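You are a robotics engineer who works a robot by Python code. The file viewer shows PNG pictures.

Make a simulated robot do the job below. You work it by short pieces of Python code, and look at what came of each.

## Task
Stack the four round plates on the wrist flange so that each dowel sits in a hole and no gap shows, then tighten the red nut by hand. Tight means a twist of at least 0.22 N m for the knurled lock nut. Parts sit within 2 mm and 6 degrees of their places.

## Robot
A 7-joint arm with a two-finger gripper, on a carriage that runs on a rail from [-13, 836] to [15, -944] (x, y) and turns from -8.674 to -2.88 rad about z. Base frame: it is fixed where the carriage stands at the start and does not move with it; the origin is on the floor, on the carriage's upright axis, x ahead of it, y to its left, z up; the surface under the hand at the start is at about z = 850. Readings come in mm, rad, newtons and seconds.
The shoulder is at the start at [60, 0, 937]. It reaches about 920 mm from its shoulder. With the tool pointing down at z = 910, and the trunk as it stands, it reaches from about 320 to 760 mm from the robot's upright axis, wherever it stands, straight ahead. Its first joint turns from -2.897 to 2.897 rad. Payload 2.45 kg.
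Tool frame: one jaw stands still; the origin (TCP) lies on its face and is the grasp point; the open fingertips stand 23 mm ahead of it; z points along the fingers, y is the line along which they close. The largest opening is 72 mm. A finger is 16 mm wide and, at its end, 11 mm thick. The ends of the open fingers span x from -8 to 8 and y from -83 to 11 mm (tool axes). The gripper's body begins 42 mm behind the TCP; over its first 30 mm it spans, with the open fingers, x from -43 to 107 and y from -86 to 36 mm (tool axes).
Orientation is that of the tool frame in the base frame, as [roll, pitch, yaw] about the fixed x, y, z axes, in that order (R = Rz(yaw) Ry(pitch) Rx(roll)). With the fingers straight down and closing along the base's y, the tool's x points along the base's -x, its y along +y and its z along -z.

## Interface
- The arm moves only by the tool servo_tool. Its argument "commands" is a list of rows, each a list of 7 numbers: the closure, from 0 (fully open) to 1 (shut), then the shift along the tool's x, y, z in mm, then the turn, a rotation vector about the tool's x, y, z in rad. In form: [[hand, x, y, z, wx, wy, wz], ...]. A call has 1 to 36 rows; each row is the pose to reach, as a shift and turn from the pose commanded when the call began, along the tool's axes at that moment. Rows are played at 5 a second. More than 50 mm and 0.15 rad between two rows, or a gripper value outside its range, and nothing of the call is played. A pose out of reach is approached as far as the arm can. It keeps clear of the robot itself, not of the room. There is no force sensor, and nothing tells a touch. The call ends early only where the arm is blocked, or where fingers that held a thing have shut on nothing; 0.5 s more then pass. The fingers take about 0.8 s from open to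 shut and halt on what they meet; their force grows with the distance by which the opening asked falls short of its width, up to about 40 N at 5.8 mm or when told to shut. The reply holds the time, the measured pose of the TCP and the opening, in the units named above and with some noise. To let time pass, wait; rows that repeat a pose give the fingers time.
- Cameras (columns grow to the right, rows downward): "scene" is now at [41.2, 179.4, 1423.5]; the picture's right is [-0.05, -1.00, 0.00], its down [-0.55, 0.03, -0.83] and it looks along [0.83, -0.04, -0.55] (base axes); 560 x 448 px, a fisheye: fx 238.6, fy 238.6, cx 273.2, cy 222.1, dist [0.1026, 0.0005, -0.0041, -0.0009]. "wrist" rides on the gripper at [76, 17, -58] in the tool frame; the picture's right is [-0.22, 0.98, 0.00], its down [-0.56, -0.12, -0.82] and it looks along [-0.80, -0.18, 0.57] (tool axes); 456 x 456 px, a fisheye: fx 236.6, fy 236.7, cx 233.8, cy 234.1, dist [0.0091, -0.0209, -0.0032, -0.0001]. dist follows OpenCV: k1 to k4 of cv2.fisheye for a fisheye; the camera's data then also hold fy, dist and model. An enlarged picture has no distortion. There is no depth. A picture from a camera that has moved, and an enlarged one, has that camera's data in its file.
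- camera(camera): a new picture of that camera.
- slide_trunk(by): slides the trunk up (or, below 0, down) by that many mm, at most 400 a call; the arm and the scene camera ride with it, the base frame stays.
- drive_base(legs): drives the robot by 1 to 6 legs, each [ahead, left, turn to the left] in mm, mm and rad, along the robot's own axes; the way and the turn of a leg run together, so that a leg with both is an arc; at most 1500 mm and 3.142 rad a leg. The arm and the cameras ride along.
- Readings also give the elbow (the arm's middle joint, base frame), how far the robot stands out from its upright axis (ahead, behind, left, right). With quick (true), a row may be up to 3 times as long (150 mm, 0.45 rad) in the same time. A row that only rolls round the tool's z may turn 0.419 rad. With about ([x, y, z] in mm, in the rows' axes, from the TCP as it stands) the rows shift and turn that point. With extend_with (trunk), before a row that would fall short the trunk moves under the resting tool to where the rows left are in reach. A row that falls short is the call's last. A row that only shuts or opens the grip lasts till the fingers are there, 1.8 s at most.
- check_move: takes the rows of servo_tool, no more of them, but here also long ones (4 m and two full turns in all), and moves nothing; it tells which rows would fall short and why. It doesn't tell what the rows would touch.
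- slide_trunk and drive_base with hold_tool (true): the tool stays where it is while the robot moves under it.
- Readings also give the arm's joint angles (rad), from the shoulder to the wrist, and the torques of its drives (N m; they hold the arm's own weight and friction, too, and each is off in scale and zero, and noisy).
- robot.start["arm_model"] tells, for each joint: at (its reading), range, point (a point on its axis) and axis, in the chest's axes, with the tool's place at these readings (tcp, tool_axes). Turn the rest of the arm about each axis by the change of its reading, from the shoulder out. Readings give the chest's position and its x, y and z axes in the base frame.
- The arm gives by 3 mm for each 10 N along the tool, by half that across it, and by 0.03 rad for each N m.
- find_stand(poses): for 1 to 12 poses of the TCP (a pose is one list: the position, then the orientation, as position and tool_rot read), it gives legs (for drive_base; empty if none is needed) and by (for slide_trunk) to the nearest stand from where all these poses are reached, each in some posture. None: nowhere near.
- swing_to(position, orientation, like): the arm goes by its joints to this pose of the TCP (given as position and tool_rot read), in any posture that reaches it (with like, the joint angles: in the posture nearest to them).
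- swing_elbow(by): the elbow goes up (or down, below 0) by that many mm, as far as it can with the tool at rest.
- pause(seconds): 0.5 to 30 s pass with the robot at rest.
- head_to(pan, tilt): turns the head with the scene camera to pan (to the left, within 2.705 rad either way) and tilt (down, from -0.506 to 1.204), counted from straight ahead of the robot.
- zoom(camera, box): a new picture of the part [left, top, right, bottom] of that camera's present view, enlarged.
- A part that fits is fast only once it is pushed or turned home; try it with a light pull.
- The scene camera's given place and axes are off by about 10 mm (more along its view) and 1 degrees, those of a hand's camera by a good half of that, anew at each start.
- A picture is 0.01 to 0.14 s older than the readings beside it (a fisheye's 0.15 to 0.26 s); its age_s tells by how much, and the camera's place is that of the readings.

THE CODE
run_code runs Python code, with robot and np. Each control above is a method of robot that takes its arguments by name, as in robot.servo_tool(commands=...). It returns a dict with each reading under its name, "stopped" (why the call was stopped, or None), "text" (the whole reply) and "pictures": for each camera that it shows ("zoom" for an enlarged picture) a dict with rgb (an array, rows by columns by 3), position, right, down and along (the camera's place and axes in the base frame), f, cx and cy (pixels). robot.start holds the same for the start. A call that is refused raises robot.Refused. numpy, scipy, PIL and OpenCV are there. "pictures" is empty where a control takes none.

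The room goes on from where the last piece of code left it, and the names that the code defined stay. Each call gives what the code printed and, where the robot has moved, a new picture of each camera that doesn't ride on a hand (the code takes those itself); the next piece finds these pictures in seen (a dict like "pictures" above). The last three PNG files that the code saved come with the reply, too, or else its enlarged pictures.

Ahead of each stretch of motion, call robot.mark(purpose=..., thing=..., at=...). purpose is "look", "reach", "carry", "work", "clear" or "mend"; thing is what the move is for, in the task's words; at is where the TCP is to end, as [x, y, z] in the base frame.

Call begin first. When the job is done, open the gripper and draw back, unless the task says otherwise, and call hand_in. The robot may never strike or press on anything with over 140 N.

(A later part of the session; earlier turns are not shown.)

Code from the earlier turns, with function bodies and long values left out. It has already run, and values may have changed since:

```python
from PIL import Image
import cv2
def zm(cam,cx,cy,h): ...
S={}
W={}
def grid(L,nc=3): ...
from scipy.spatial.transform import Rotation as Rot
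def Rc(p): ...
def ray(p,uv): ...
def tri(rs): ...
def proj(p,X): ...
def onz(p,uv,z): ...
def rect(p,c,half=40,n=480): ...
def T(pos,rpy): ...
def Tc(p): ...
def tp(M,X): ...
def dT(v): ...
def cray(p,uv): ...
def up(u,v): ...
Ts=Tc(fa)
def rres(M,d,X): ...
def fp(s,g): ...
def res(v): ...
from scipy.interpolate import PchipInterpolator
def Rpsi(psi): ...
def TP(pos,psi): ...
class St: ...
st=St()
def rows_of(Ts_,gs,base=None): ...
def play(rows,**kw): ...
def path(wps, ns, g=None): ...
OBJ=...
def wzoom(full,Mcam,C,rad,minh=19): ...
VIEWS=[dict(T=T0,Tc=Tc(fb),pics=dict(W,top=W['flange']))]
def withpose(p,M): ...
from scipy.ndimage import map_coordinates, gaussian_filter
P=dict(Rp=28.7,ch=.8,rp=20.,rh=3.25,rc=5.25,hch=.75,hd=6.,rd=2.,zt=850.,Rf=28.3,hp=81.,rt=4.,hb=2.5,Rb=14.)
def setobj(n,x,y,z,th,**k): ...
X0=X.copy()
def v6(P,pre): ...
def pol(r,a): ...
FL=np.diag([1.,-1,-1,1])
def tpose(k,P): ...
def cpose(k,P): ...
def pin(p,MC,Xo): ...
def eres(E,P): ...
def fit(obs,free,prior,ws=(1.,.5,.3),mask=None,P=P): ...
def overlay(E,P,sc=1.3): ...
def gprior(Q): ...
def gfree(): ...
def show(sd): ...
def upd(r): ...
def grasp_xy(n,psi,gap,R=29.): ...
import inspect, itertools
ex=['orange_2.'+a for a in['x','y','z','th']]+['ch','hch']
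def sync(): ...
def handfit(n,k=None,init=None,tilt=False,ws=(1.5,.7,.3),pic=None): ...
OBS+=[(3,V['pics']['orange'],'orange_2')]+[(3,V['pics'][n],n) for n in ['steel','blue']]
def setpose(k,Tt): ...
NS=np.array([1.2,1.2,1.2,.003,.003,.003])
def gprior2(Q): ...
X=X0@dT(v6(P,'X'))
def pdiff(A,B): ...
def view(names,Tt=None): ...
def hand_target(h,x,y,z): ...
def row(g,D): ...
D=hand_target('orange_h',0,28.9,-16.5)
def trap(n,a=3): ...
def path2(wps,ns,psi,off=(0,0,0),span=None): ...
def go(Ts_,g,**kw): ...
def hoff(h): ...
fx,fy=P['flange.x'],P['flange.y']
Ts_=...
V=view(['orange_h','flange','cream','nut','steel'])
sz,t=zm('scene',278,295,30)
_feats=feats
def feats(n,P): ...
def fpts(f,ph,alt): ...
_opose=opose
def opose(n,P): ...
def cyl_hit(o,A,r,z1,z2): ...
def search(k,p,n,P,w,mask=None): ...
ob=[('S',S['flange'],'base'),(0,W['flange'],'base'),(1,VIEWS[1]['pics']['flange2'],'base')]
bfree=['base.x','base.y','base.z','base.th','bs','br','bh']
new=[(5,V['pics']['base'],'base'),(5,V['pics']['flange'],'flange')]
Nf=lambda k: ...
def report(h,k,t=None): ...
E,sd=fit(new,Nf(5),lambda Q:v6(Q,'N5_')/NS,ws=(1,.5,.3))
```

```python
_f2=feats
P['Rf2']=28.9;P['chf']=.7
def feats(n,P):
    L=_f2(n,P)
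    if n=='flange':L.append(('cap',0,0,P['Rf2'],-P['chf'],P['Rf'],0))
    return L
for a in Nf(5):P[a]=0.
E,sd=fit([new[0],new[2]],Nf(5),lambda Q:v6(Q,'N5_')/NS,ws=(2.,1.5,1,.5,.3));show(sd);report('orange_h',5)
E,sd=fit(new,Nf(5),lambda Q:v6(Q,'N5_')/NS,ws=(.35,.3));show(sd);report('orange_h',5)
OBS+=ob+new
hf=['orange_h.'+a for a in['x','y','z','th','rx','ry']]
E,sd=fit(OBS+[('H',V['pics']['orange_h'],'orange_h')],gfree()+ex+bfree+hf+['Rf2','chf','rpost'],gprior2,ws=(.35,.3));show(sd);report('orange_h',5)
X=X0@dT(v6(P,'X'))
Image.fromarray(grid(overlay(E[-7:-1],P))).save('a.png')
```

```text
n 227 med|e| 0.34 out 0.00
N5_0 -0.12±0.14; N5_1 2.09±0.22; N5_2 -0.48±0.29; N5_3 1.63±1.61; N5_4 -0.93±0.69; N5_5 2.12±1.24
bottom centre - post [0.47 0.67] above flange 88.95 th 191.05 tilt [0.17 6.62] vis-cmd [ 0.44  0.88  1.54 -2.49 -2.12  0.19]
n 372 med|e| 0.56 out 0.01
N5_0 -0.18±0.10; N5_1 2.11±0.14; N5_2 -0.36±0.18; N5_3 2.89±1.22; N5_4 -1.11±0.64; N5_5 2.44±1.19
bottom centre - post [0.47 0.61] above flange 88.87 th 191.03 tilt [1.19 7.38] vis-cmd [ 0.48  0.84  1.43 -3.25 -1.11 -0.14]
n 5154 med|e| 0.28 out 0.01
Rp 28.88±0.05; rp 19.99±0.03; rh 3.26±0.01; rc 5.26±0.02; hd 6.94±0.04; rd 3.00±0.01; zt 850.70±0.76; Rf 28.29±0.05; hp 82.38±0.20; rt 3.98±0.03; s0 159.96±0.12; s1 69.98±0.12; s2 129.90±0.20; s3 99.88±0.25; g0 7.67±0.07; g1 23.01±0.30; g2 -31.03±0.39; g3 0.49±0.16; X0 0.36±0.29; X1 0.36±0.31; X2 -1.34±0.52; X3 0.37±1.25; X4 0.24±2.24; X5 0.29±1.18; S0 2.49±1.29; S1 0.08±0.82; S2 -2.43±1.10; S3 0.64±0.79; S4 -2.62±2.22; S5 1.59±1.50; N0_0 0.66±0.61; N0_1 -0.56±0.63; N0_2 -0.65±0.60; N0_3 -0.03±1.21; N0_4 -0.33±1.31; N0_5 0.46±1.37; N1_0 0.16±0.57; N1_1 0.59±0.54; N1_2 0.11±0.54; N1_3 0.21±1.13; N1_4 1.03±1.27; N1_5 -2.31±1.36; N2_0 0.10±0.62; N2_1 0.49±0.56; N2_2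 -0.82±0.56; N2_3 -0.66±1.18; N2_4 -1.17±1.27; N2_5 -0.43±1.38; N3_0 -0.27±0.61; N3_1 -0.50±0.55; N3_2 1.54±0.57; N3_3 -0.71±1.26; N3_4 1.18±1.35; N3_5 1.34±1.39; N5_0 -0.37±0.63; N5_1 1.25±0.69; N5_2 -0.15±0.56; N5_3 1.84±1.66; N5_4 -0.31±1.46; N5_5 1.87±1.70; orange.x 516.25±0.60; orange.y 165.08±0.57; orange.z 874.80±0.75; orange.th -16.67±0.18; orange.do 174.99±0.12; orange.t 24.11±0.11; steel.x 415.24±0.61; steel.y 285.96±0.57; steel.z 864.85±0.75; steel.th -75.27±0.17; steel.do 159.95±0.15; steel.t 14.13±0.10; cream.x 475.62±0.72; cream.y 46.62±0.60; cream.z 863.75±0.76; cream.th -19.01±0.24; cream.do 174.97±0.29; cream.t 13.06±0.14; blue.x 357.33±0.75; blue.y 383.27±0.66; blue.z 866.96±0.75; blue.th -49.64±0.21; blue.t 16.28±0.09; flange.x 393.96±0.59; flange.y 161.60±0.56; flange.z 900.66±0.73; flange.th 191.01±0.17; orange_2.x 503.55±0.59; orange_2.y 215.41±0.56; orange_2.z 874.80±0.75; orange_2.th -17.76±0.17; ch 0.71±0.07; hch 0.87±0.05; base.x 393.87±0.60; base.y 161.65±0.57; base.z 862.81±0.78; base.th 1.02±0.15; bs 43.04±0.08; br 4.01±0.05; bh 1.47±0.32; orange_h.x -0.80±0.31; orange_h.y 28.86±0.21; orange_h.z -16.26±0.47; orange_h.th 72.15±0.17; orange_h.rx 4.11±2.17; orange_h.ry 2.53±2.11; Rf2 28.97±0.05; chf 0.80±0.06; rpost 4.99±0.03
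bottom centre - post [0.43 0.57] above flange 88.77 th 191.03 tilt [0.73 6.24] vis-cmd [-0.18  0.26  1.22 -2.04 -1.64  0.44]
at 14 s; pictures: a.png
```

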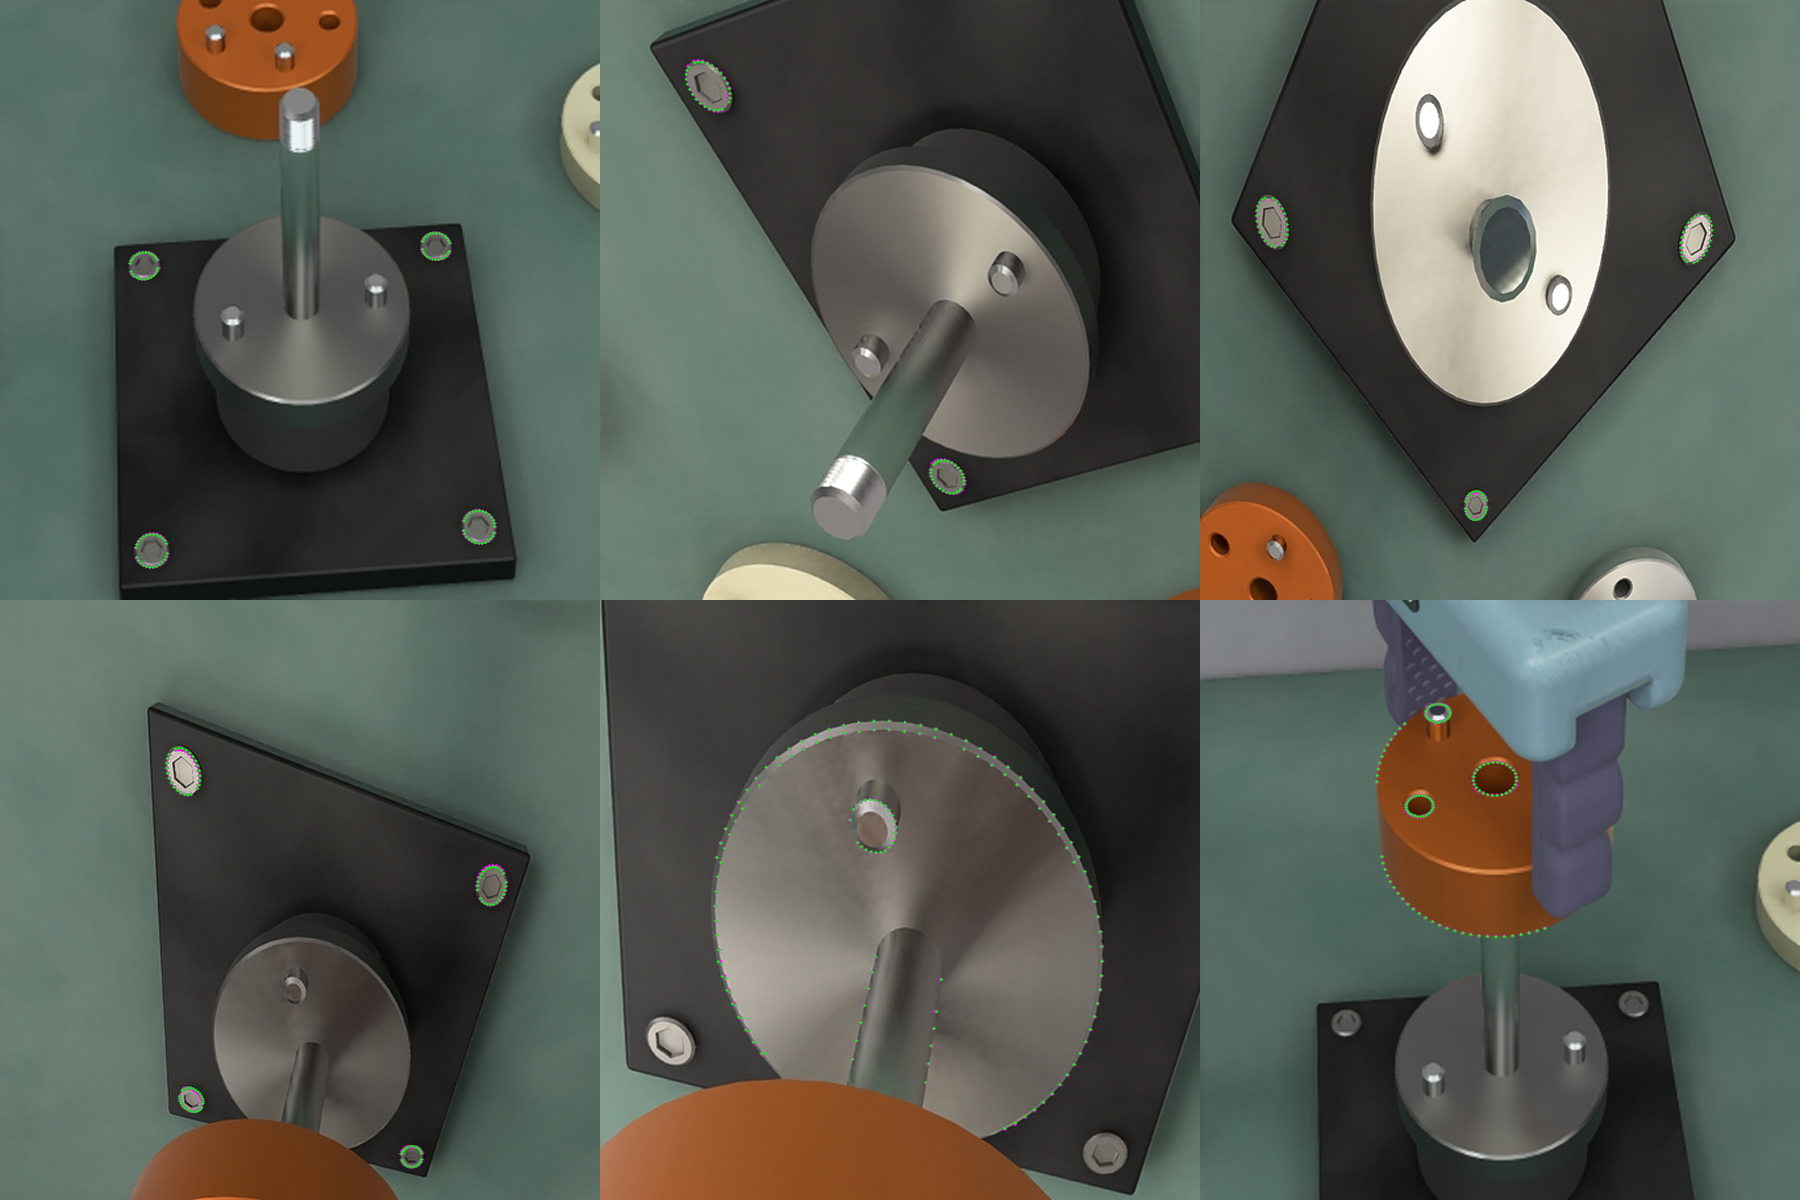

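```python
def place_rows(h,k,th,heights,g=1,t=None,gain=1.,tg=.7,dxy=(0,0)):
    t=P[h.split('_')[0]+'.t'] if t is None else t
    M=opose(h+'@%d'%k,P)@dT(np.array([0,0,-t,0,0,0.]));Tt=tpose(k,P);H=np.linalg.inv(M)@Tt
    a=np.arctan2(M[1,0],M[0,0]);e=Rot.from_matrix(M[:3,:3]@Rot.from_rotvec([0,0,-a]).as_matrix()).as_rotvec()
    rows=[];ths=np.broadcast_to(th,len(heights));gs=np.broadcast_to(g,len(heights))
    for z,th_,g_ in zip(heights,ths,gs):
        Md=np.eye(4);Md[:3,:3]=(Rot.from_rotvec(e*(1-tg))*Rot.from_rotvec([0,0,np.radians(th_)])).as_matrix()
        Md[:2,3]=M[:2,3]+gain*(np.array([P['flange.x'],P['flange.y']])+dxy-M[:2,3]);Md[2,3]=P['flange.z']+z
        rows.append(row(g_,np.linalg.inv(Tt)@Md@H))
    return rows
STACK=[]
def guess(k):
    # actual pose guessed from the command and the last measured offset
    j=max(i for i in range(k) if 'N%d_0'%i in P);d=pdiff(tpose(j,P),VIEWS[j]['cmd']);G=VIEWS[k]['cmd'].copy();G[:3,3]+=d[:3];G[:3,:3]=Rot.from_rotvec(d[3:]*1e-3).as_matrix()@G[:3,:3];return G
def locate(n,scene=True,extra=(),zs=None):
    h=n+'_h';sync();V=view([h,'flange']);k=len(VIEWS)-1
    V['pics']['base']=wzoom(st.full,st.T@X,[P['base.x'],P['base.y'],862],64)
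    Eh=handfit(n,init=opose(h,P),pic=V['pics'][h])
    sf=withpose(robot.start['pictures']['scene'],cpose('S',P));c=proj(sf,tp(st.T@FL,[P[h+'.'+a] for a in 'xyz']))[0]
    V['sz'],_=zm('scene',int(c[0]),int(c[1])+6,26);V['sz']['k']=k
    if np.linalg.norm(V['sz']['position']-Ts[:3,3])>.6:print('SCENE CAM MOVED',V['sz']['position'])
    for s_ in STACK[-1:]:V['pics'][s_]=wzoom(st.full,st.T@X,[P[s_+'.'+a] for a in 'xyz'],34)
    rr=P['Rn']+1 if n=='nut' else 30
    for p in list(V['pics'].values())+[V['sz']]:
        if p is not None:p['occ']=[(h+'@%d'%k,rr,-P[n+'.t']-1,1)]+[(s_,29.5,-P[s_.split('_')[0]+'.t'],.5) for s_ in STACK];p['w']=st.r['width']
    ob=[(k,V['pics']['base'],'base')]+([('S',V['sz'],h+'@%d'%k)] if scene else [])
    d=pdiff(V['Tr'],V['T']);G=V['T'].copy();G[:3,3]+=d[:3]/2;setpose(k,G)
    pr=lambda Q:v6(Q,'N%d_'%k)/NS
    E,sd=fit(ob,Nf(k),pr,ws=(2.,1.5,1,.5,.3));report(h,k)
    top=STACK[-1] if STACK else 'flange'
    ob.append((k,V['pics'][top],top))
    E,sd=fit(ob,Nf(k),pr,ws=(.35,.3));show(sd);report(h,k)
    V['ob']=ob
    Image.fromarray(grid(overlay(E+Eh,P),2)).save('a.png')
    import os;os.remove('w.png')
    return k
rows=place_rows('orange_h',5,P['flange.th'],[86.5,84.5,82.5,80.5,78.5,76.5],gain=.8);print(np.array(rows)[-1])
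r=play(rows);k=locate('orange')
```

```text
[ 1.   -0.36 -0.63 12.19 -0.    0.    0.  ]
t 15.3 pos [ 419.63  175.98 1018.55] read [420.3, 175.3, 1016.7] cmd [ 419.06  176.12 1016.39] psi 118.79 tilt [2.93 1.7 ] cmdtilt [0.51 4.37] w 57.0 stopped None
  q [-0.789, 0.169, -0.38, 1.948, -0.262, 1.218, 1.108] tau [-0.61, -13.68, -2.49, -10.03, 0.12, 0.08, -0.04]
view 6 ['orange_h', 'flange']
n 214 med|e| 0.22 out 0.01
pred [ -0.8   28.86 -16.26] tilt 4.1070231913075474 2.533025481263865
orange_h.x -0.83±0.05; orange_h.y 28.88±0.04; orange_h.z -16.28±0.06; orange_h.th 72.14±0.10; orange_h.rx 4.09±1.77; orange_h.ry 2.46±1.70
n 216 med|e| 0.29 out 0.00
bottom centre - post [ 0.35 -0.39] above flange 77.66 th 190.93 tilt [0.66 1.1 ] vis-cmd [ 0.15 -0.31  2.41 -1.34 -1.22 -0.87]
n 339 med|e| 0.32 out 0.00
N6_0 0.01±0.10; N6_1 -0.35±0.13; N6_2 -0.11±0.16; N6_3 1.14±1.22; N6_4 2.16±0.70; N6_5 0.23±1.26
bottom centre - post [ 0.41 -0.38] above flange 77.55 th 190.92 tilt [1.51 1.08] vis-cmd [ 0.25 -0.3   2.27 -1.33 -0.37 -1.09]
at 15 s; pictures: scene, a.png
```

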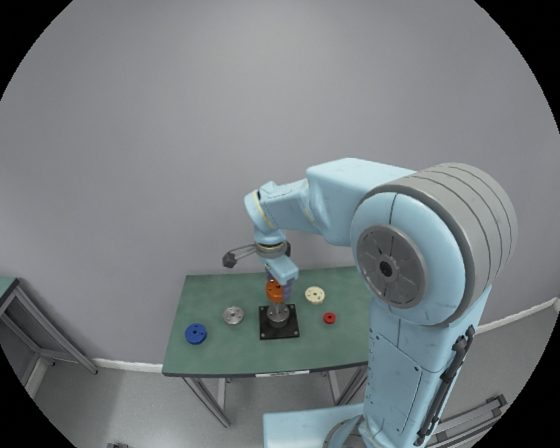

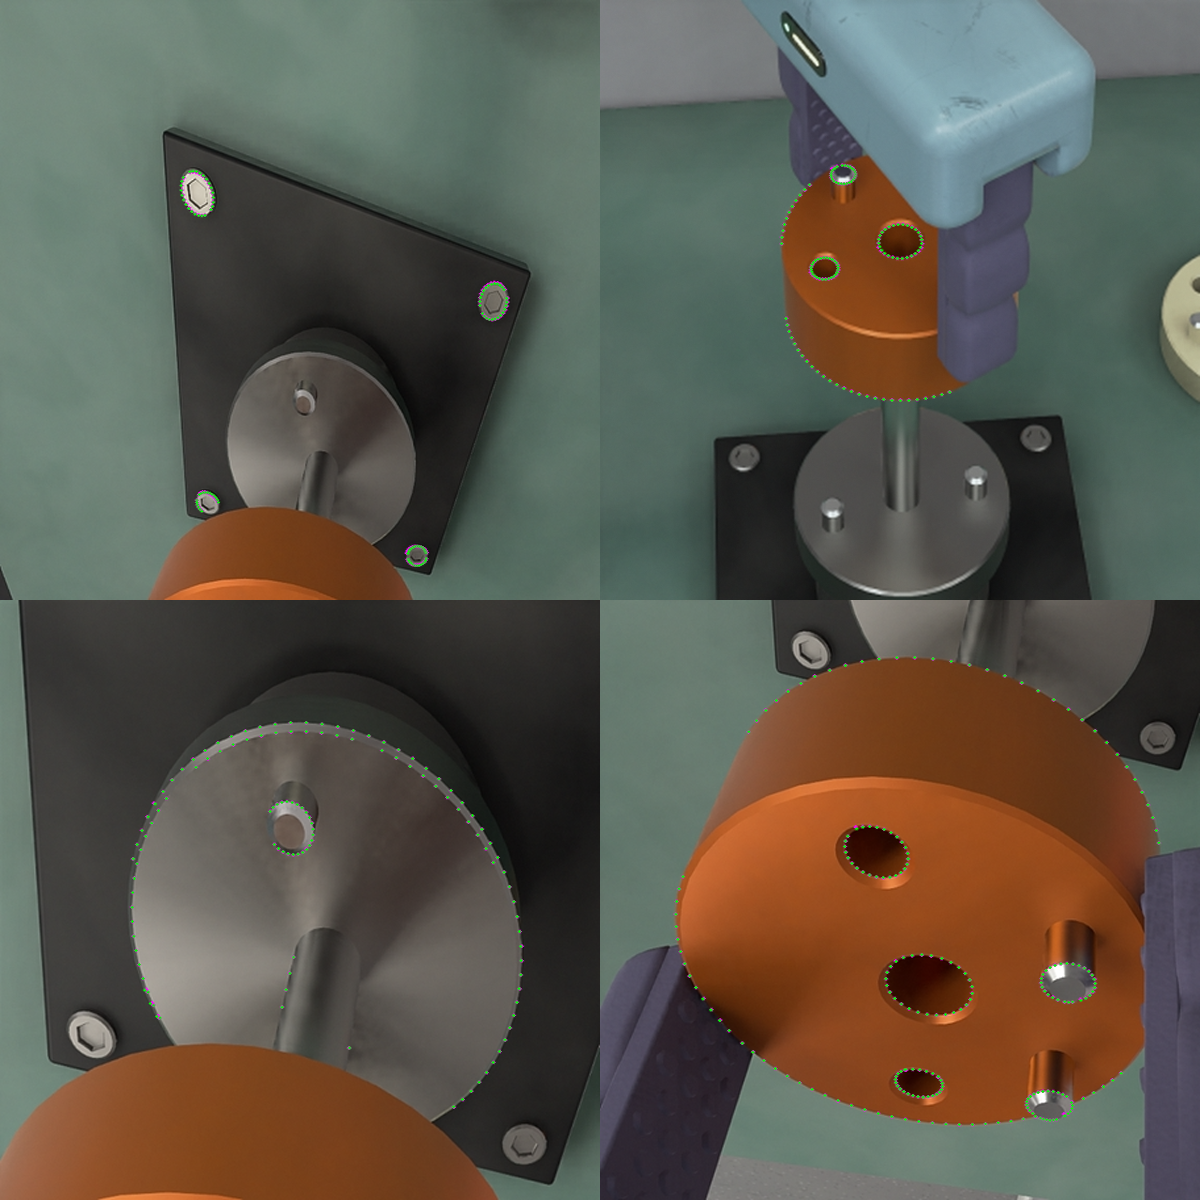

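```python
rows=place_rows('orange_h',k,P['flange.th'],[73,65,54,42,30,20,13,9,6.5,4,2,.5,-.2],gain=.7);print(np.array(rows)[-1])
r=play(rows);k=locate('orange')
```

```text
[ 1.    0.24 -0.35 77.71 -0.    0.   -0.  ]
t 18.1 pos [419.51 177.46 942.85] read [419.6, 176.1, 941.1] cmd [418.68 176.5  938.68] psi 118.96 tilt [2.35 0.08] cmdtilt [1.57 5.13] w 57.0 stopped None
  q [-0.805, 0.276, -0.412, 2.079, -0.101, 0.949, 1.117] tau [-0.42, -11.09, -2.63, -7.42, 0.21, 0.24, -0.03]
view 7 ['orange_h', 'flange']
n 163 med|e| 0.31 out 0.01
pred [ -0.83  28.88 -16.28] tilt 4.088660324619614 2.4623368858990364
orange_h.x -0.81±0.06; orange_h.y 28.87±0.05; orange_h.z -16.28±0.07; orange_h.th 72.13±0.12; orange_h.rx 3.98±1.95; orange_h.ry 1.55±1.91
n 145 med|e| 0.54 out 0.04
bottom centre - post [-0.15  0.23] above flange 1.17 th 190.99 tilt [0.76 2.86] vis-cmd [ 0.01  0.04  3.59 -4.71 -0.41 -1.27]
n 145 med|e| 0.54 out 0.04
N7_0 -0.41±0.15; N7_1 -1.17±0.16; N7_2 0.58±0.25; N7_3 0.16±2.38; N7_4 0.48±1.88; N7_5 1.76±1.83
bottom centre - post [-0.15  0.23] above flange 1.17 th 190.99 tilt [0.76 2.86] vis-cmd [ 0.01  0.04  3.59 -4.71 -0.41 -1.27]
at 18 s; pictures: scene, a.png
```

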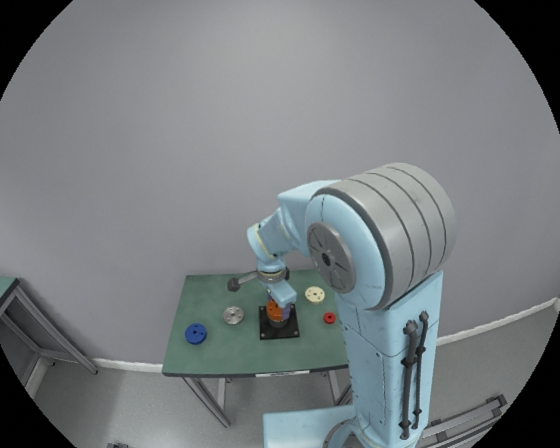

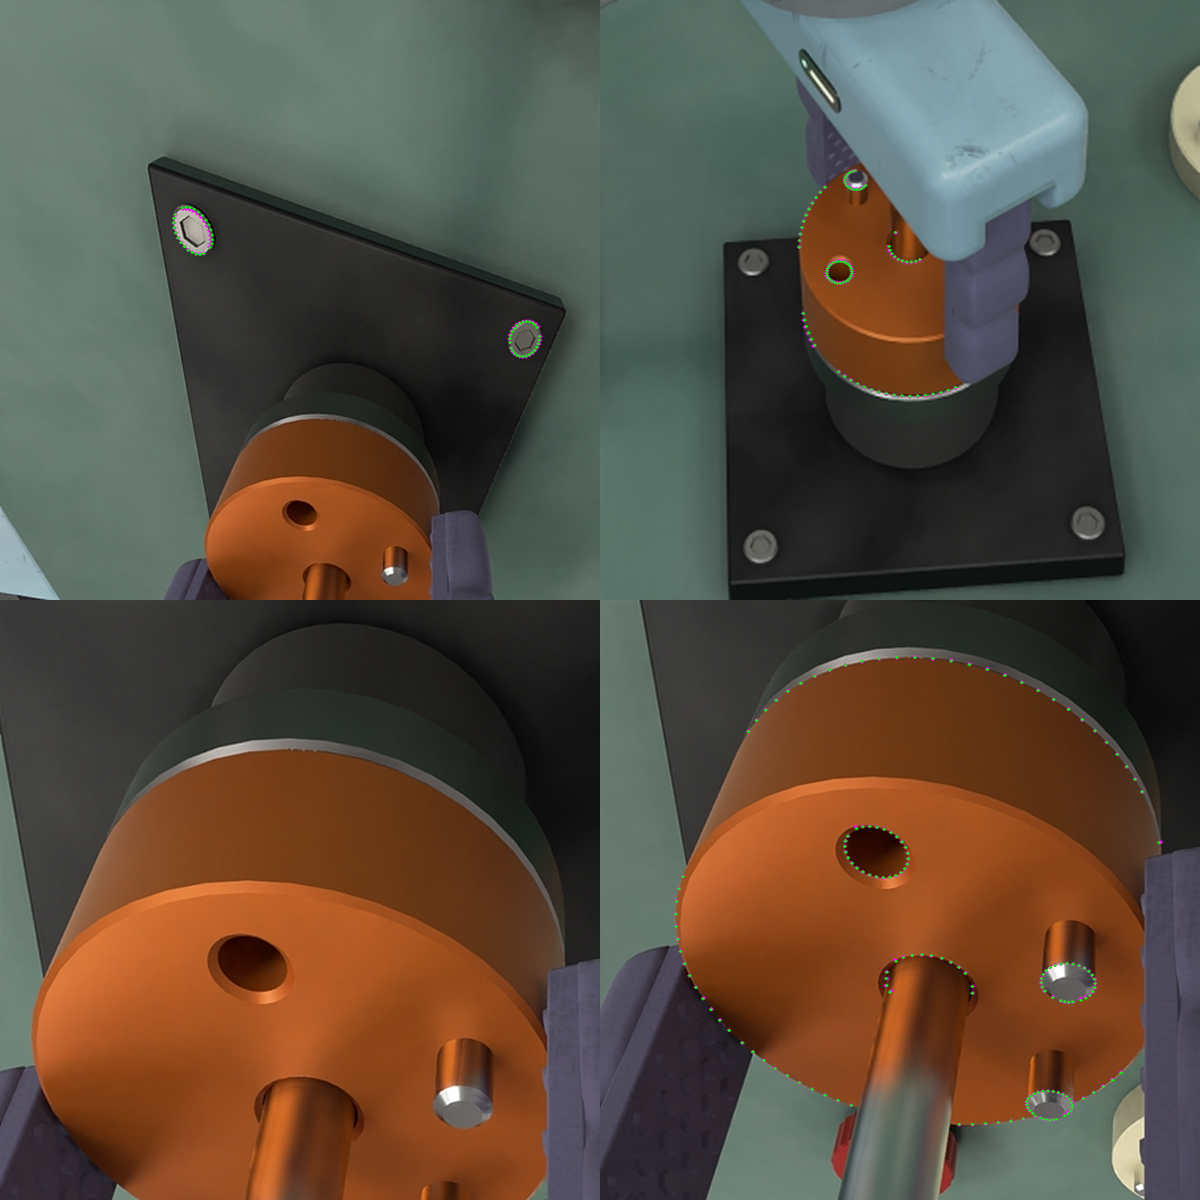

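```python
sync();fx,fy=P['flange.x'],P['flange.y']
robot.mark(purpose='clear',thing='orange plate',at=[422,178,1000])
off=[0,-33,0]
B=st.cmd.copy();sx,sy=OBJ['steel'][:2]
Ts_=path2([[fx,fy,948],[fx,fy+2,975],[fx,fy+28,1003],[407,255,985],[sx,sy,899]],[2,2,3,4,6],119,off)
r=play([row(0,np.eye(4))])
robot.mark(purpose='reach',thing='steel plate',at=[*map(float,grasp_xy('steel',119,0)),876.5])
r=go(Ts_,0)
V=view(['steel','flange'])
setobj('orange_s',fx,fy,P['flange.z']+24.1,191)
V['pics']['orange_s']=wzoom(st.full,st.T@X,[fx,fy,910],40)
sz,t=zm('scene',278,308,22)
E=handfit('steel',ws=(3,1.5,.7,.3))
E2,sd=fit([('S',sz,'orange_s')],['orange_s.'+a for a in ['x','y','z','th']],lambda Q:np.array([Q['orange_s.x']-fx,Q['orange_s.y']-fy])/.2);show(sd);print(P['flange.z']+24.1)
Image.fromarray(grid(overlay(E+E2,P)+[cv2.resize(V['pics']['orange_s']['rgb'],(600,600),interpolation=cv2.INTER_CUBIC)])).save('a.png')
```

```text
max step 20.8 0.0
t 18.7 pos [418.24 175.64 942.41] read [419.5, 176.3, 941.1] cmd [418.68 176.5  938.68] psi 118.95 tilt [-0.54  5.25] cmdtilt [1.57 5.13] w 72.2 stopped None
  q [-0.799, 0.276, -0.41, 2.079, -0.094, 0.949, 1.11] tau [0.08, -11.86, -3.13, -7.38, 0.14, 0.15, -0.07]
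t 22.6 pos [443.43 303.22 900.15] read [444.7, 303.7, 897.4] cmd [444.11 301.96 899.  ] psi 118.80 tilt [-0.78  0.54] cmdtilt [-0. -0.] w 71.7 stopped None
  q [-0.897, 0.518, -0.312, 1.827, -0.051, 0.97, 1.293] tau [-0.18, -19.66, -3.36, -8.91, 0.15, 0.34, -0.08]
view 8 ['steel', 'flange']
n 214 med|e| 0.32 out 0.01
pred [ -1.58  33.   -35.32] tilt -0.42250818649237576 0.848823344305412
steel_h.x -1.66±0.06; steel_h.y 33.28±0.05; steel_h.z -34.87±0.08; steel_h.th 165.87±0.13; steel_h.rx -2.35±2.27; steel_h.ry -2.15±2.07
n 25 med|e| 0.47 out 0.00
orange_s.x 393.96±0.20; orange_s.y 161.60±0.16; orange_s.z 923.50±0.54; orange_s.th 194.79±1.49
924.7569158807507
at 23 s; pictures: scene, w.png, a.png
```

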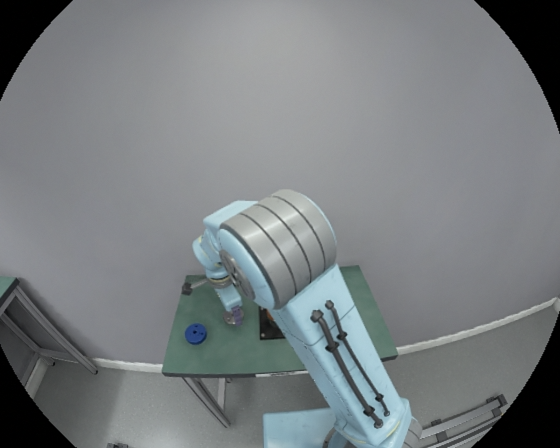

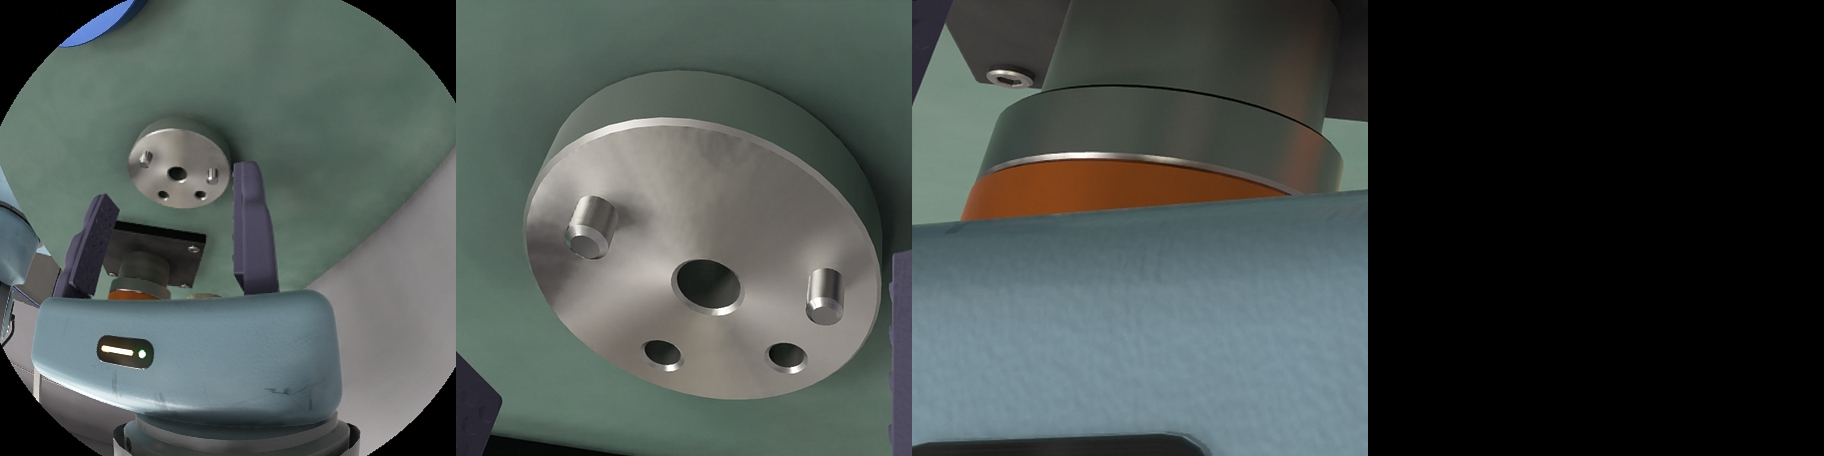

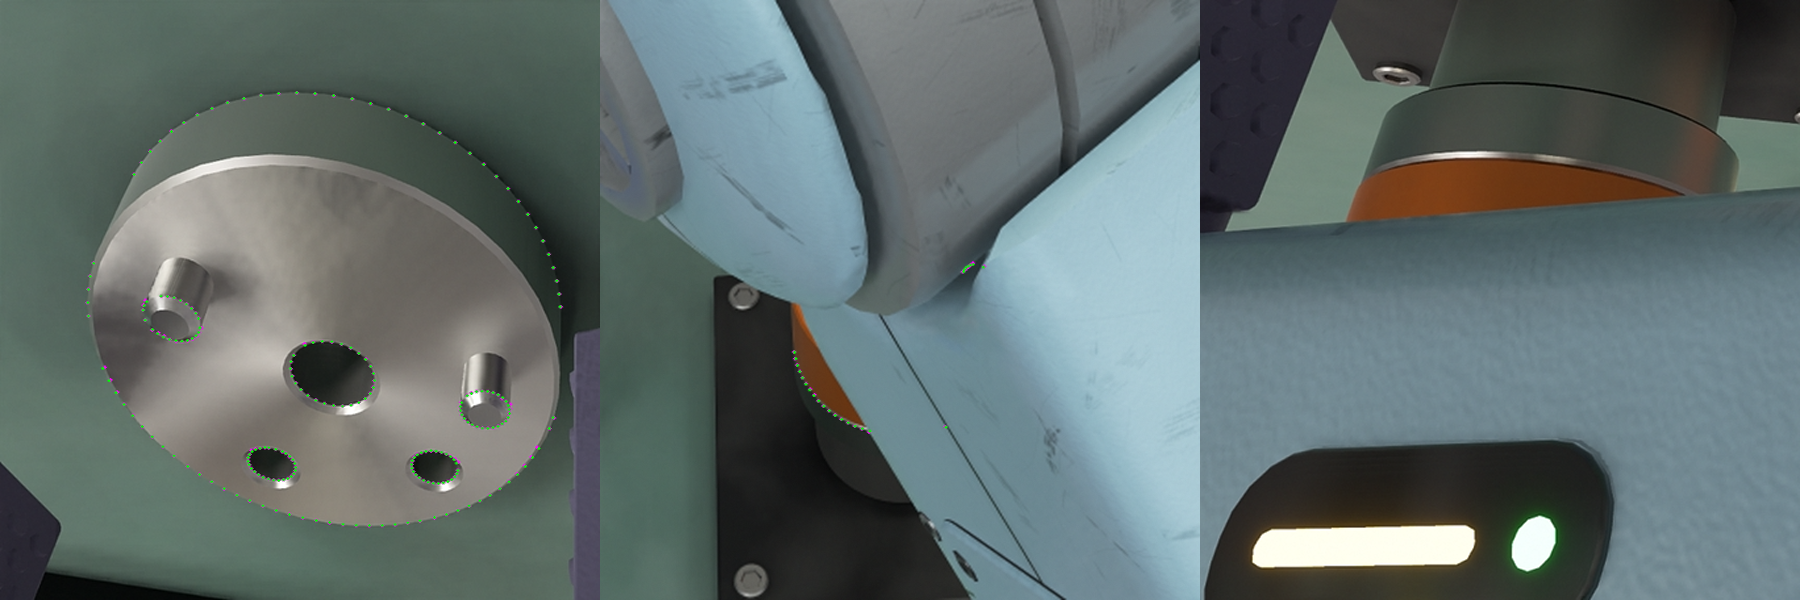

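```python
gp,t=zm('wrist',137,288,16);Image.fromarray(gp['rgb']).resize((912,912),Image.BICUBIC).save('z.png')
setobj('orange_s',fx,fy,P['flange.z']+24.1,191)
def grasp(n,z,R=28.9,g0=0,g1=.13):
    h=n+'_h';z0=P[h+'.z'];x0=P[h+'.x'];y0=P[h+'.y'];rows=[]
    for s,gap,g in [(.2,None,0),(.5,3.5,0),(.78,3,0),(.94,2,.2),(1,.7,.6),(1,.2,1)]:
        rows.append(row(g0+g*(g1-g0),hand_target(h,x0*.2,y0 if gap is None else R+gap,z0+s*(z-z0))))
    rows.append([1.]+rows[-1][1:])
    r=play(rows)
    P[h+'.x']=0.;P[h+'.y']=R;P[h+'.z']=z-.5;P[h+'.rx']=P[h+'.ry']=0.
    V=view([h]);E=handfit(n,init=opose(h,P),pic=V['pics'][h],ws=(2.5,1.5,.7,.3));Image.fromarray(overlay(E,P)[0]).save('a.png')
    return V
V=grasp('steel',-11.8)
```

```text
t 25.0 pos [440.89 298.64 877.72] read [441.6, 298.9, 875.1] cmd [441.08 298.73 876.  ] psi 118.84 tilt [-2.47  5.92] cmdtilt [1.02 3.02] w 56.7 stopped None
  q [-0.881, 0.538, -0.298, 1.874, -0.003, 0.887, 1.292] tau [0.06, -19.77, -3.1, -8.42, 0.28, 0.35, -0.08]
view 9 ['steel_h']
n 206 med|e| 0.29 out 0.00
pred [  0.   28.9 -12.3] tilt -0.0 0.0
steel_h.x 1.29±0.06; steel_h.y 28.86±0.05; steel_h.z -11.86±0.07; steel_h.th 165.99±0.12; steel_h.rx 1.27±1.93; steel_h.ry 5.59±1.71
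at 25 s; pictures: scene, z.png, w.png, a.png
```

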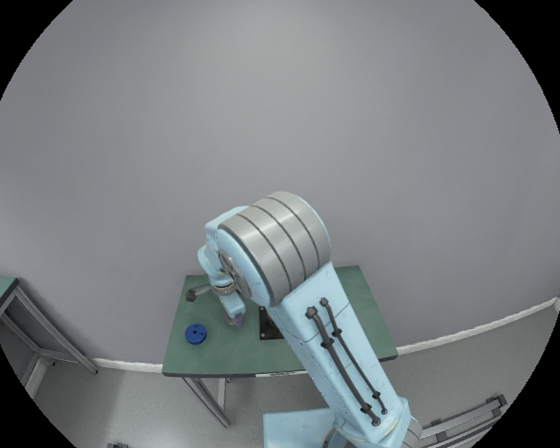

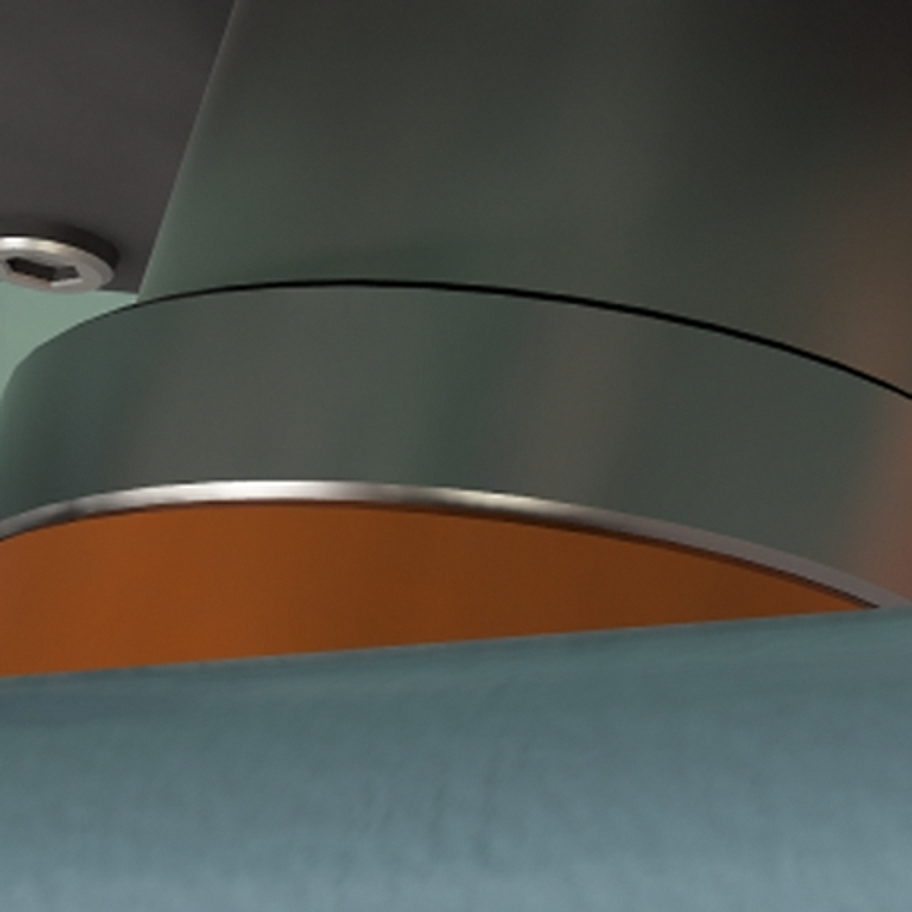

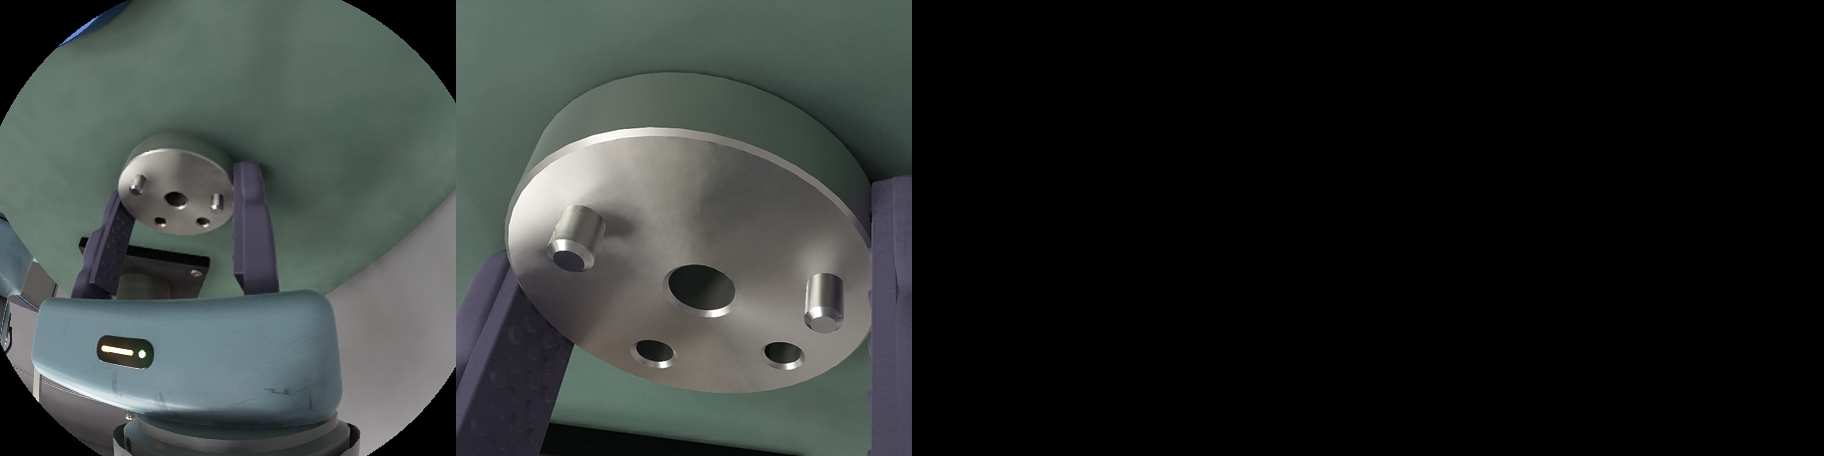

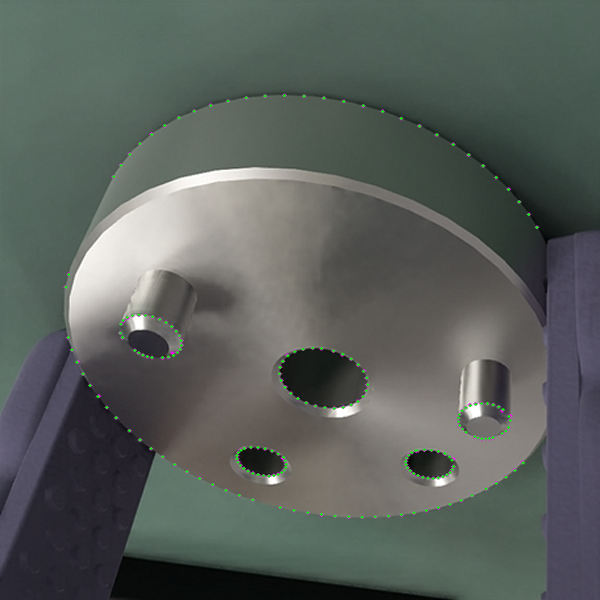

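```python
STACK=['orange_s']
Ts_=path2([[414,283,940],[406,232,1014],[fx+.5,fy+4,1014],[fx,fy,1000.5]],[5,5,5,3],366-P['steel_h.th'],hoff('steel_h'),span=(2,17))
robot.mark(purpose='carry',thing='steel plate',at=[float(Ts_[-1][0,3]),float(Ts_[-1][1,3]),950])
r=go(Ts_,1);k=locate('steel',scene=False)
Image.fromarray(VIEWS[k]['sz']['rgb']).save('z.png')
```

```text
max step 21.4 109.0
t 28.9 pos [ 384.21  189.99 1013.18] read [385.9, 190.2, 1011.2] cmd [ 385.3   189.15 1012.36] psi 199.96 tilt [-0.13 -1.93] cmdtilt [0. 0.] w 56.7 stopped None
  q [-0.651, 0.112, -0.134, 2.03, -0.305, 1.176, -0.162] tau [-0.17, -12.07, -2.36, -9.74, 0.06, 0.03, 0.01]
view 10 ['steel_h', 'flange']
n 166 med|e| 0.29 out 0.02
pred [  1.29  28.86 -11.86] tilt 1.2693942724048357 5.5926086054738136
steel_h.x 1.26±0.06; steel_h.y 28.90±0.05; steel_h.z -11.94±0.08; steel_h.th 165.97±0.14; steel_h.rx 2.16±2.33; steel_h.ry 5.48±2.12
n 80 med|e| 0.52 out 0.00
bottom centre - post [-1.11  1.41] above flange 87.66 th 6.02 tilt [-6.51  1.41] vis-cmd [-1.26  1.47  2.   -1.26 -0.62  0.63]
n 185 med|e| 0.60 out 0.02
N10_0 -0.79±0.19; N10_1 0.25±0.17; N10_2 -0.97±0.17; N10_3 -2.13±1.53; N10_4 2.26±1.46; N10_5 -1.28±1.41
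bottom centre - post [-0.37  1.29] above flange 87.41 th 6.00 tilt [-2.91  0.85] vis-cmd [-0.43  1.34  1.79 -0.7   2.98  0.44]
at 29 s; pictures: scene, a.png, z.png
```

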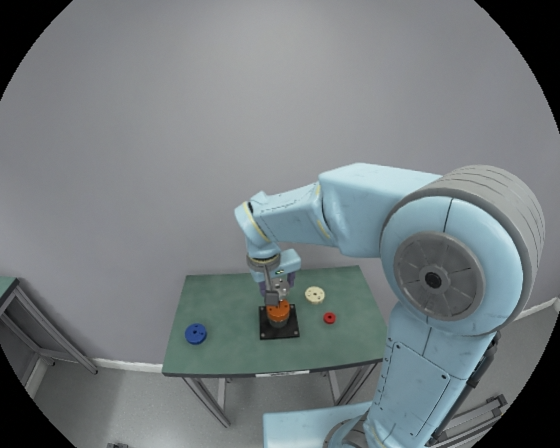

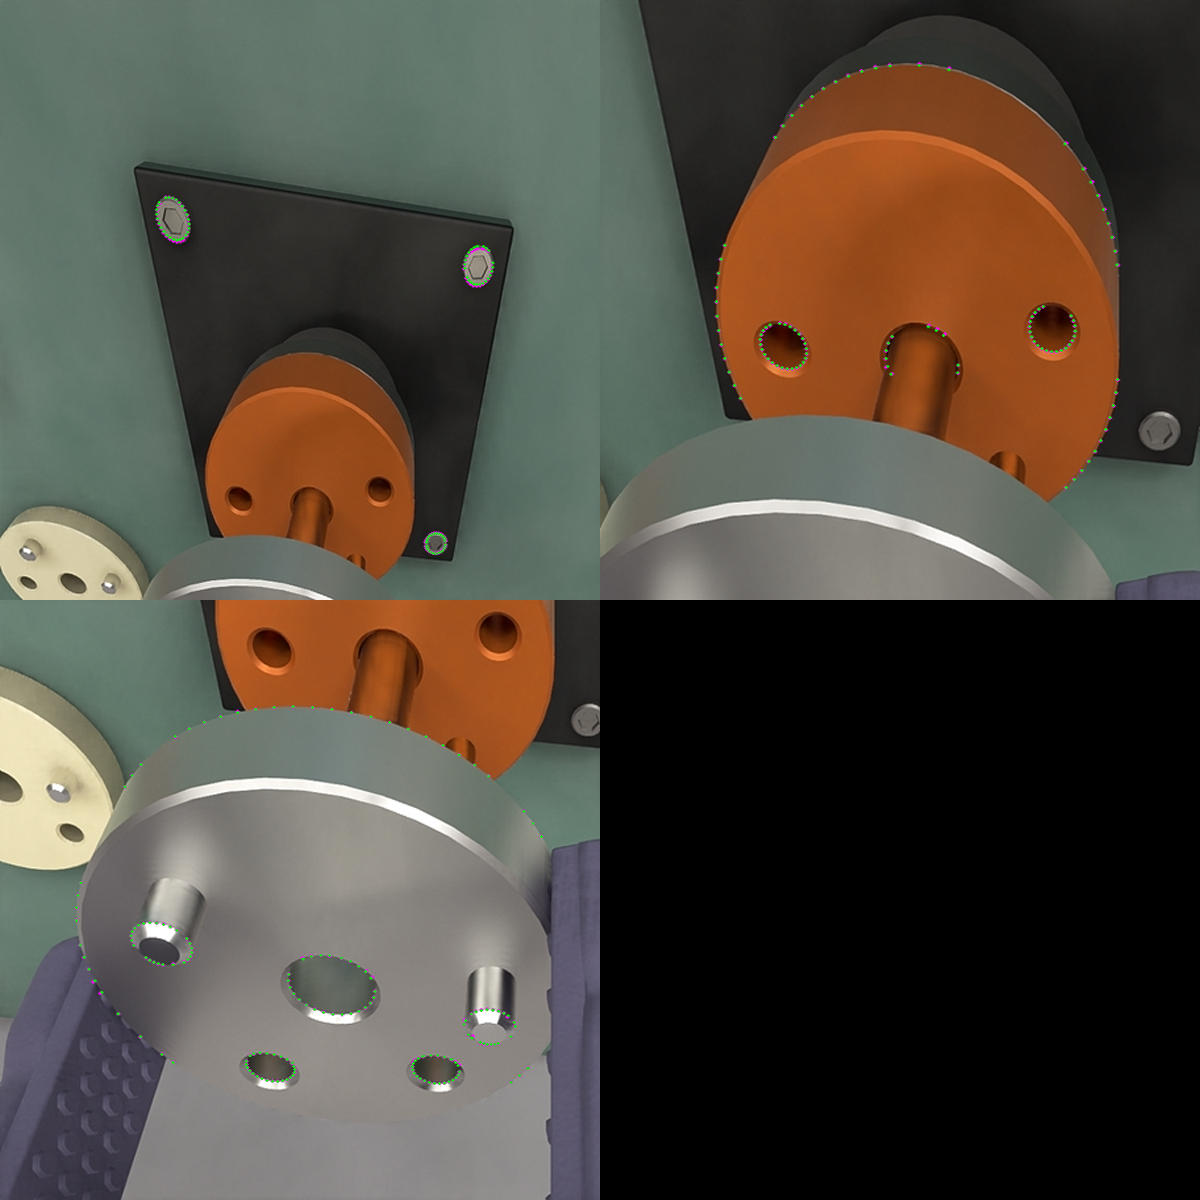

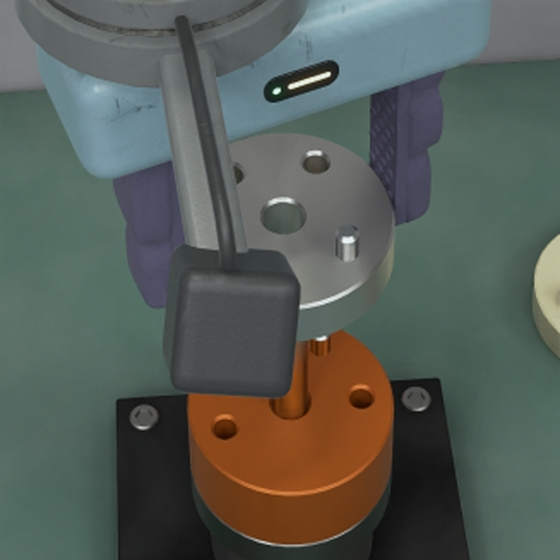

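```python
V=VIEWS[k];V['pics']['cream']=wzoom(st.full,st.T@X,OBJ['cream'],33);V['pics']['cream']['occ']=V['sz']['occ'];V['pics']['cream']['w']=57
def refine(n,k,extra=()):
    V=VIEWS[k];s_=STACK[-1];h=n+'_h'
    ob=[o for o in V['ob'] if o[0]!='S']+[('S',V['sz'],h+'@%d'%k),('S',V['sz'],s_)]+list(extra)
    pr=lambda Q:np.r_[v6(Q,'N%d_'%k)/NS,(Q[s_+'.x']-Q['flange.x'])/.4,(Q[s_+'.y']-Q['flange.y'])/.4]
    E,sd=fit(ob,Nf(k)+[s_+'.'+a for a in['x','y','z','th']],pr,ws=(.7,.4,.3));show(sd);report(h,k)
    print('stack top',[round(P[s_+'.'+a]-P['flange.'+a],2) for a in 'xyz'])
    Image.fromarray(grid(overlay(E,P),3)).save('a.png')
refine('steel',k,[(k,V['pics']['cream'],'cream')])
```

```text
n 646 med|e| 0.42 out 0.00
N10_0 -0.34±0.13; N10_1 0.37±0.07; N10_2 -1.54±0.15; N10_3 -2.13±0.51; N10_4 1.30±0.70; N10_5 -1.42±0.47; orange_s.x 393.39±0.12; orange_s.y 161.65±0.06; orange_s.z 925.38±0.20; orange_s.th 191.20±0.17
bottom centre - post [-0.81  1.26] above flange 87.98 th 6.01 tilt [-3.81  0.52] vis-cmd [-0.89  1.3   2.36 -0.37  2.08  0.58]
stack top [-0.57, 0.06, 24.72]
at 29 s; pictures: a.png
```

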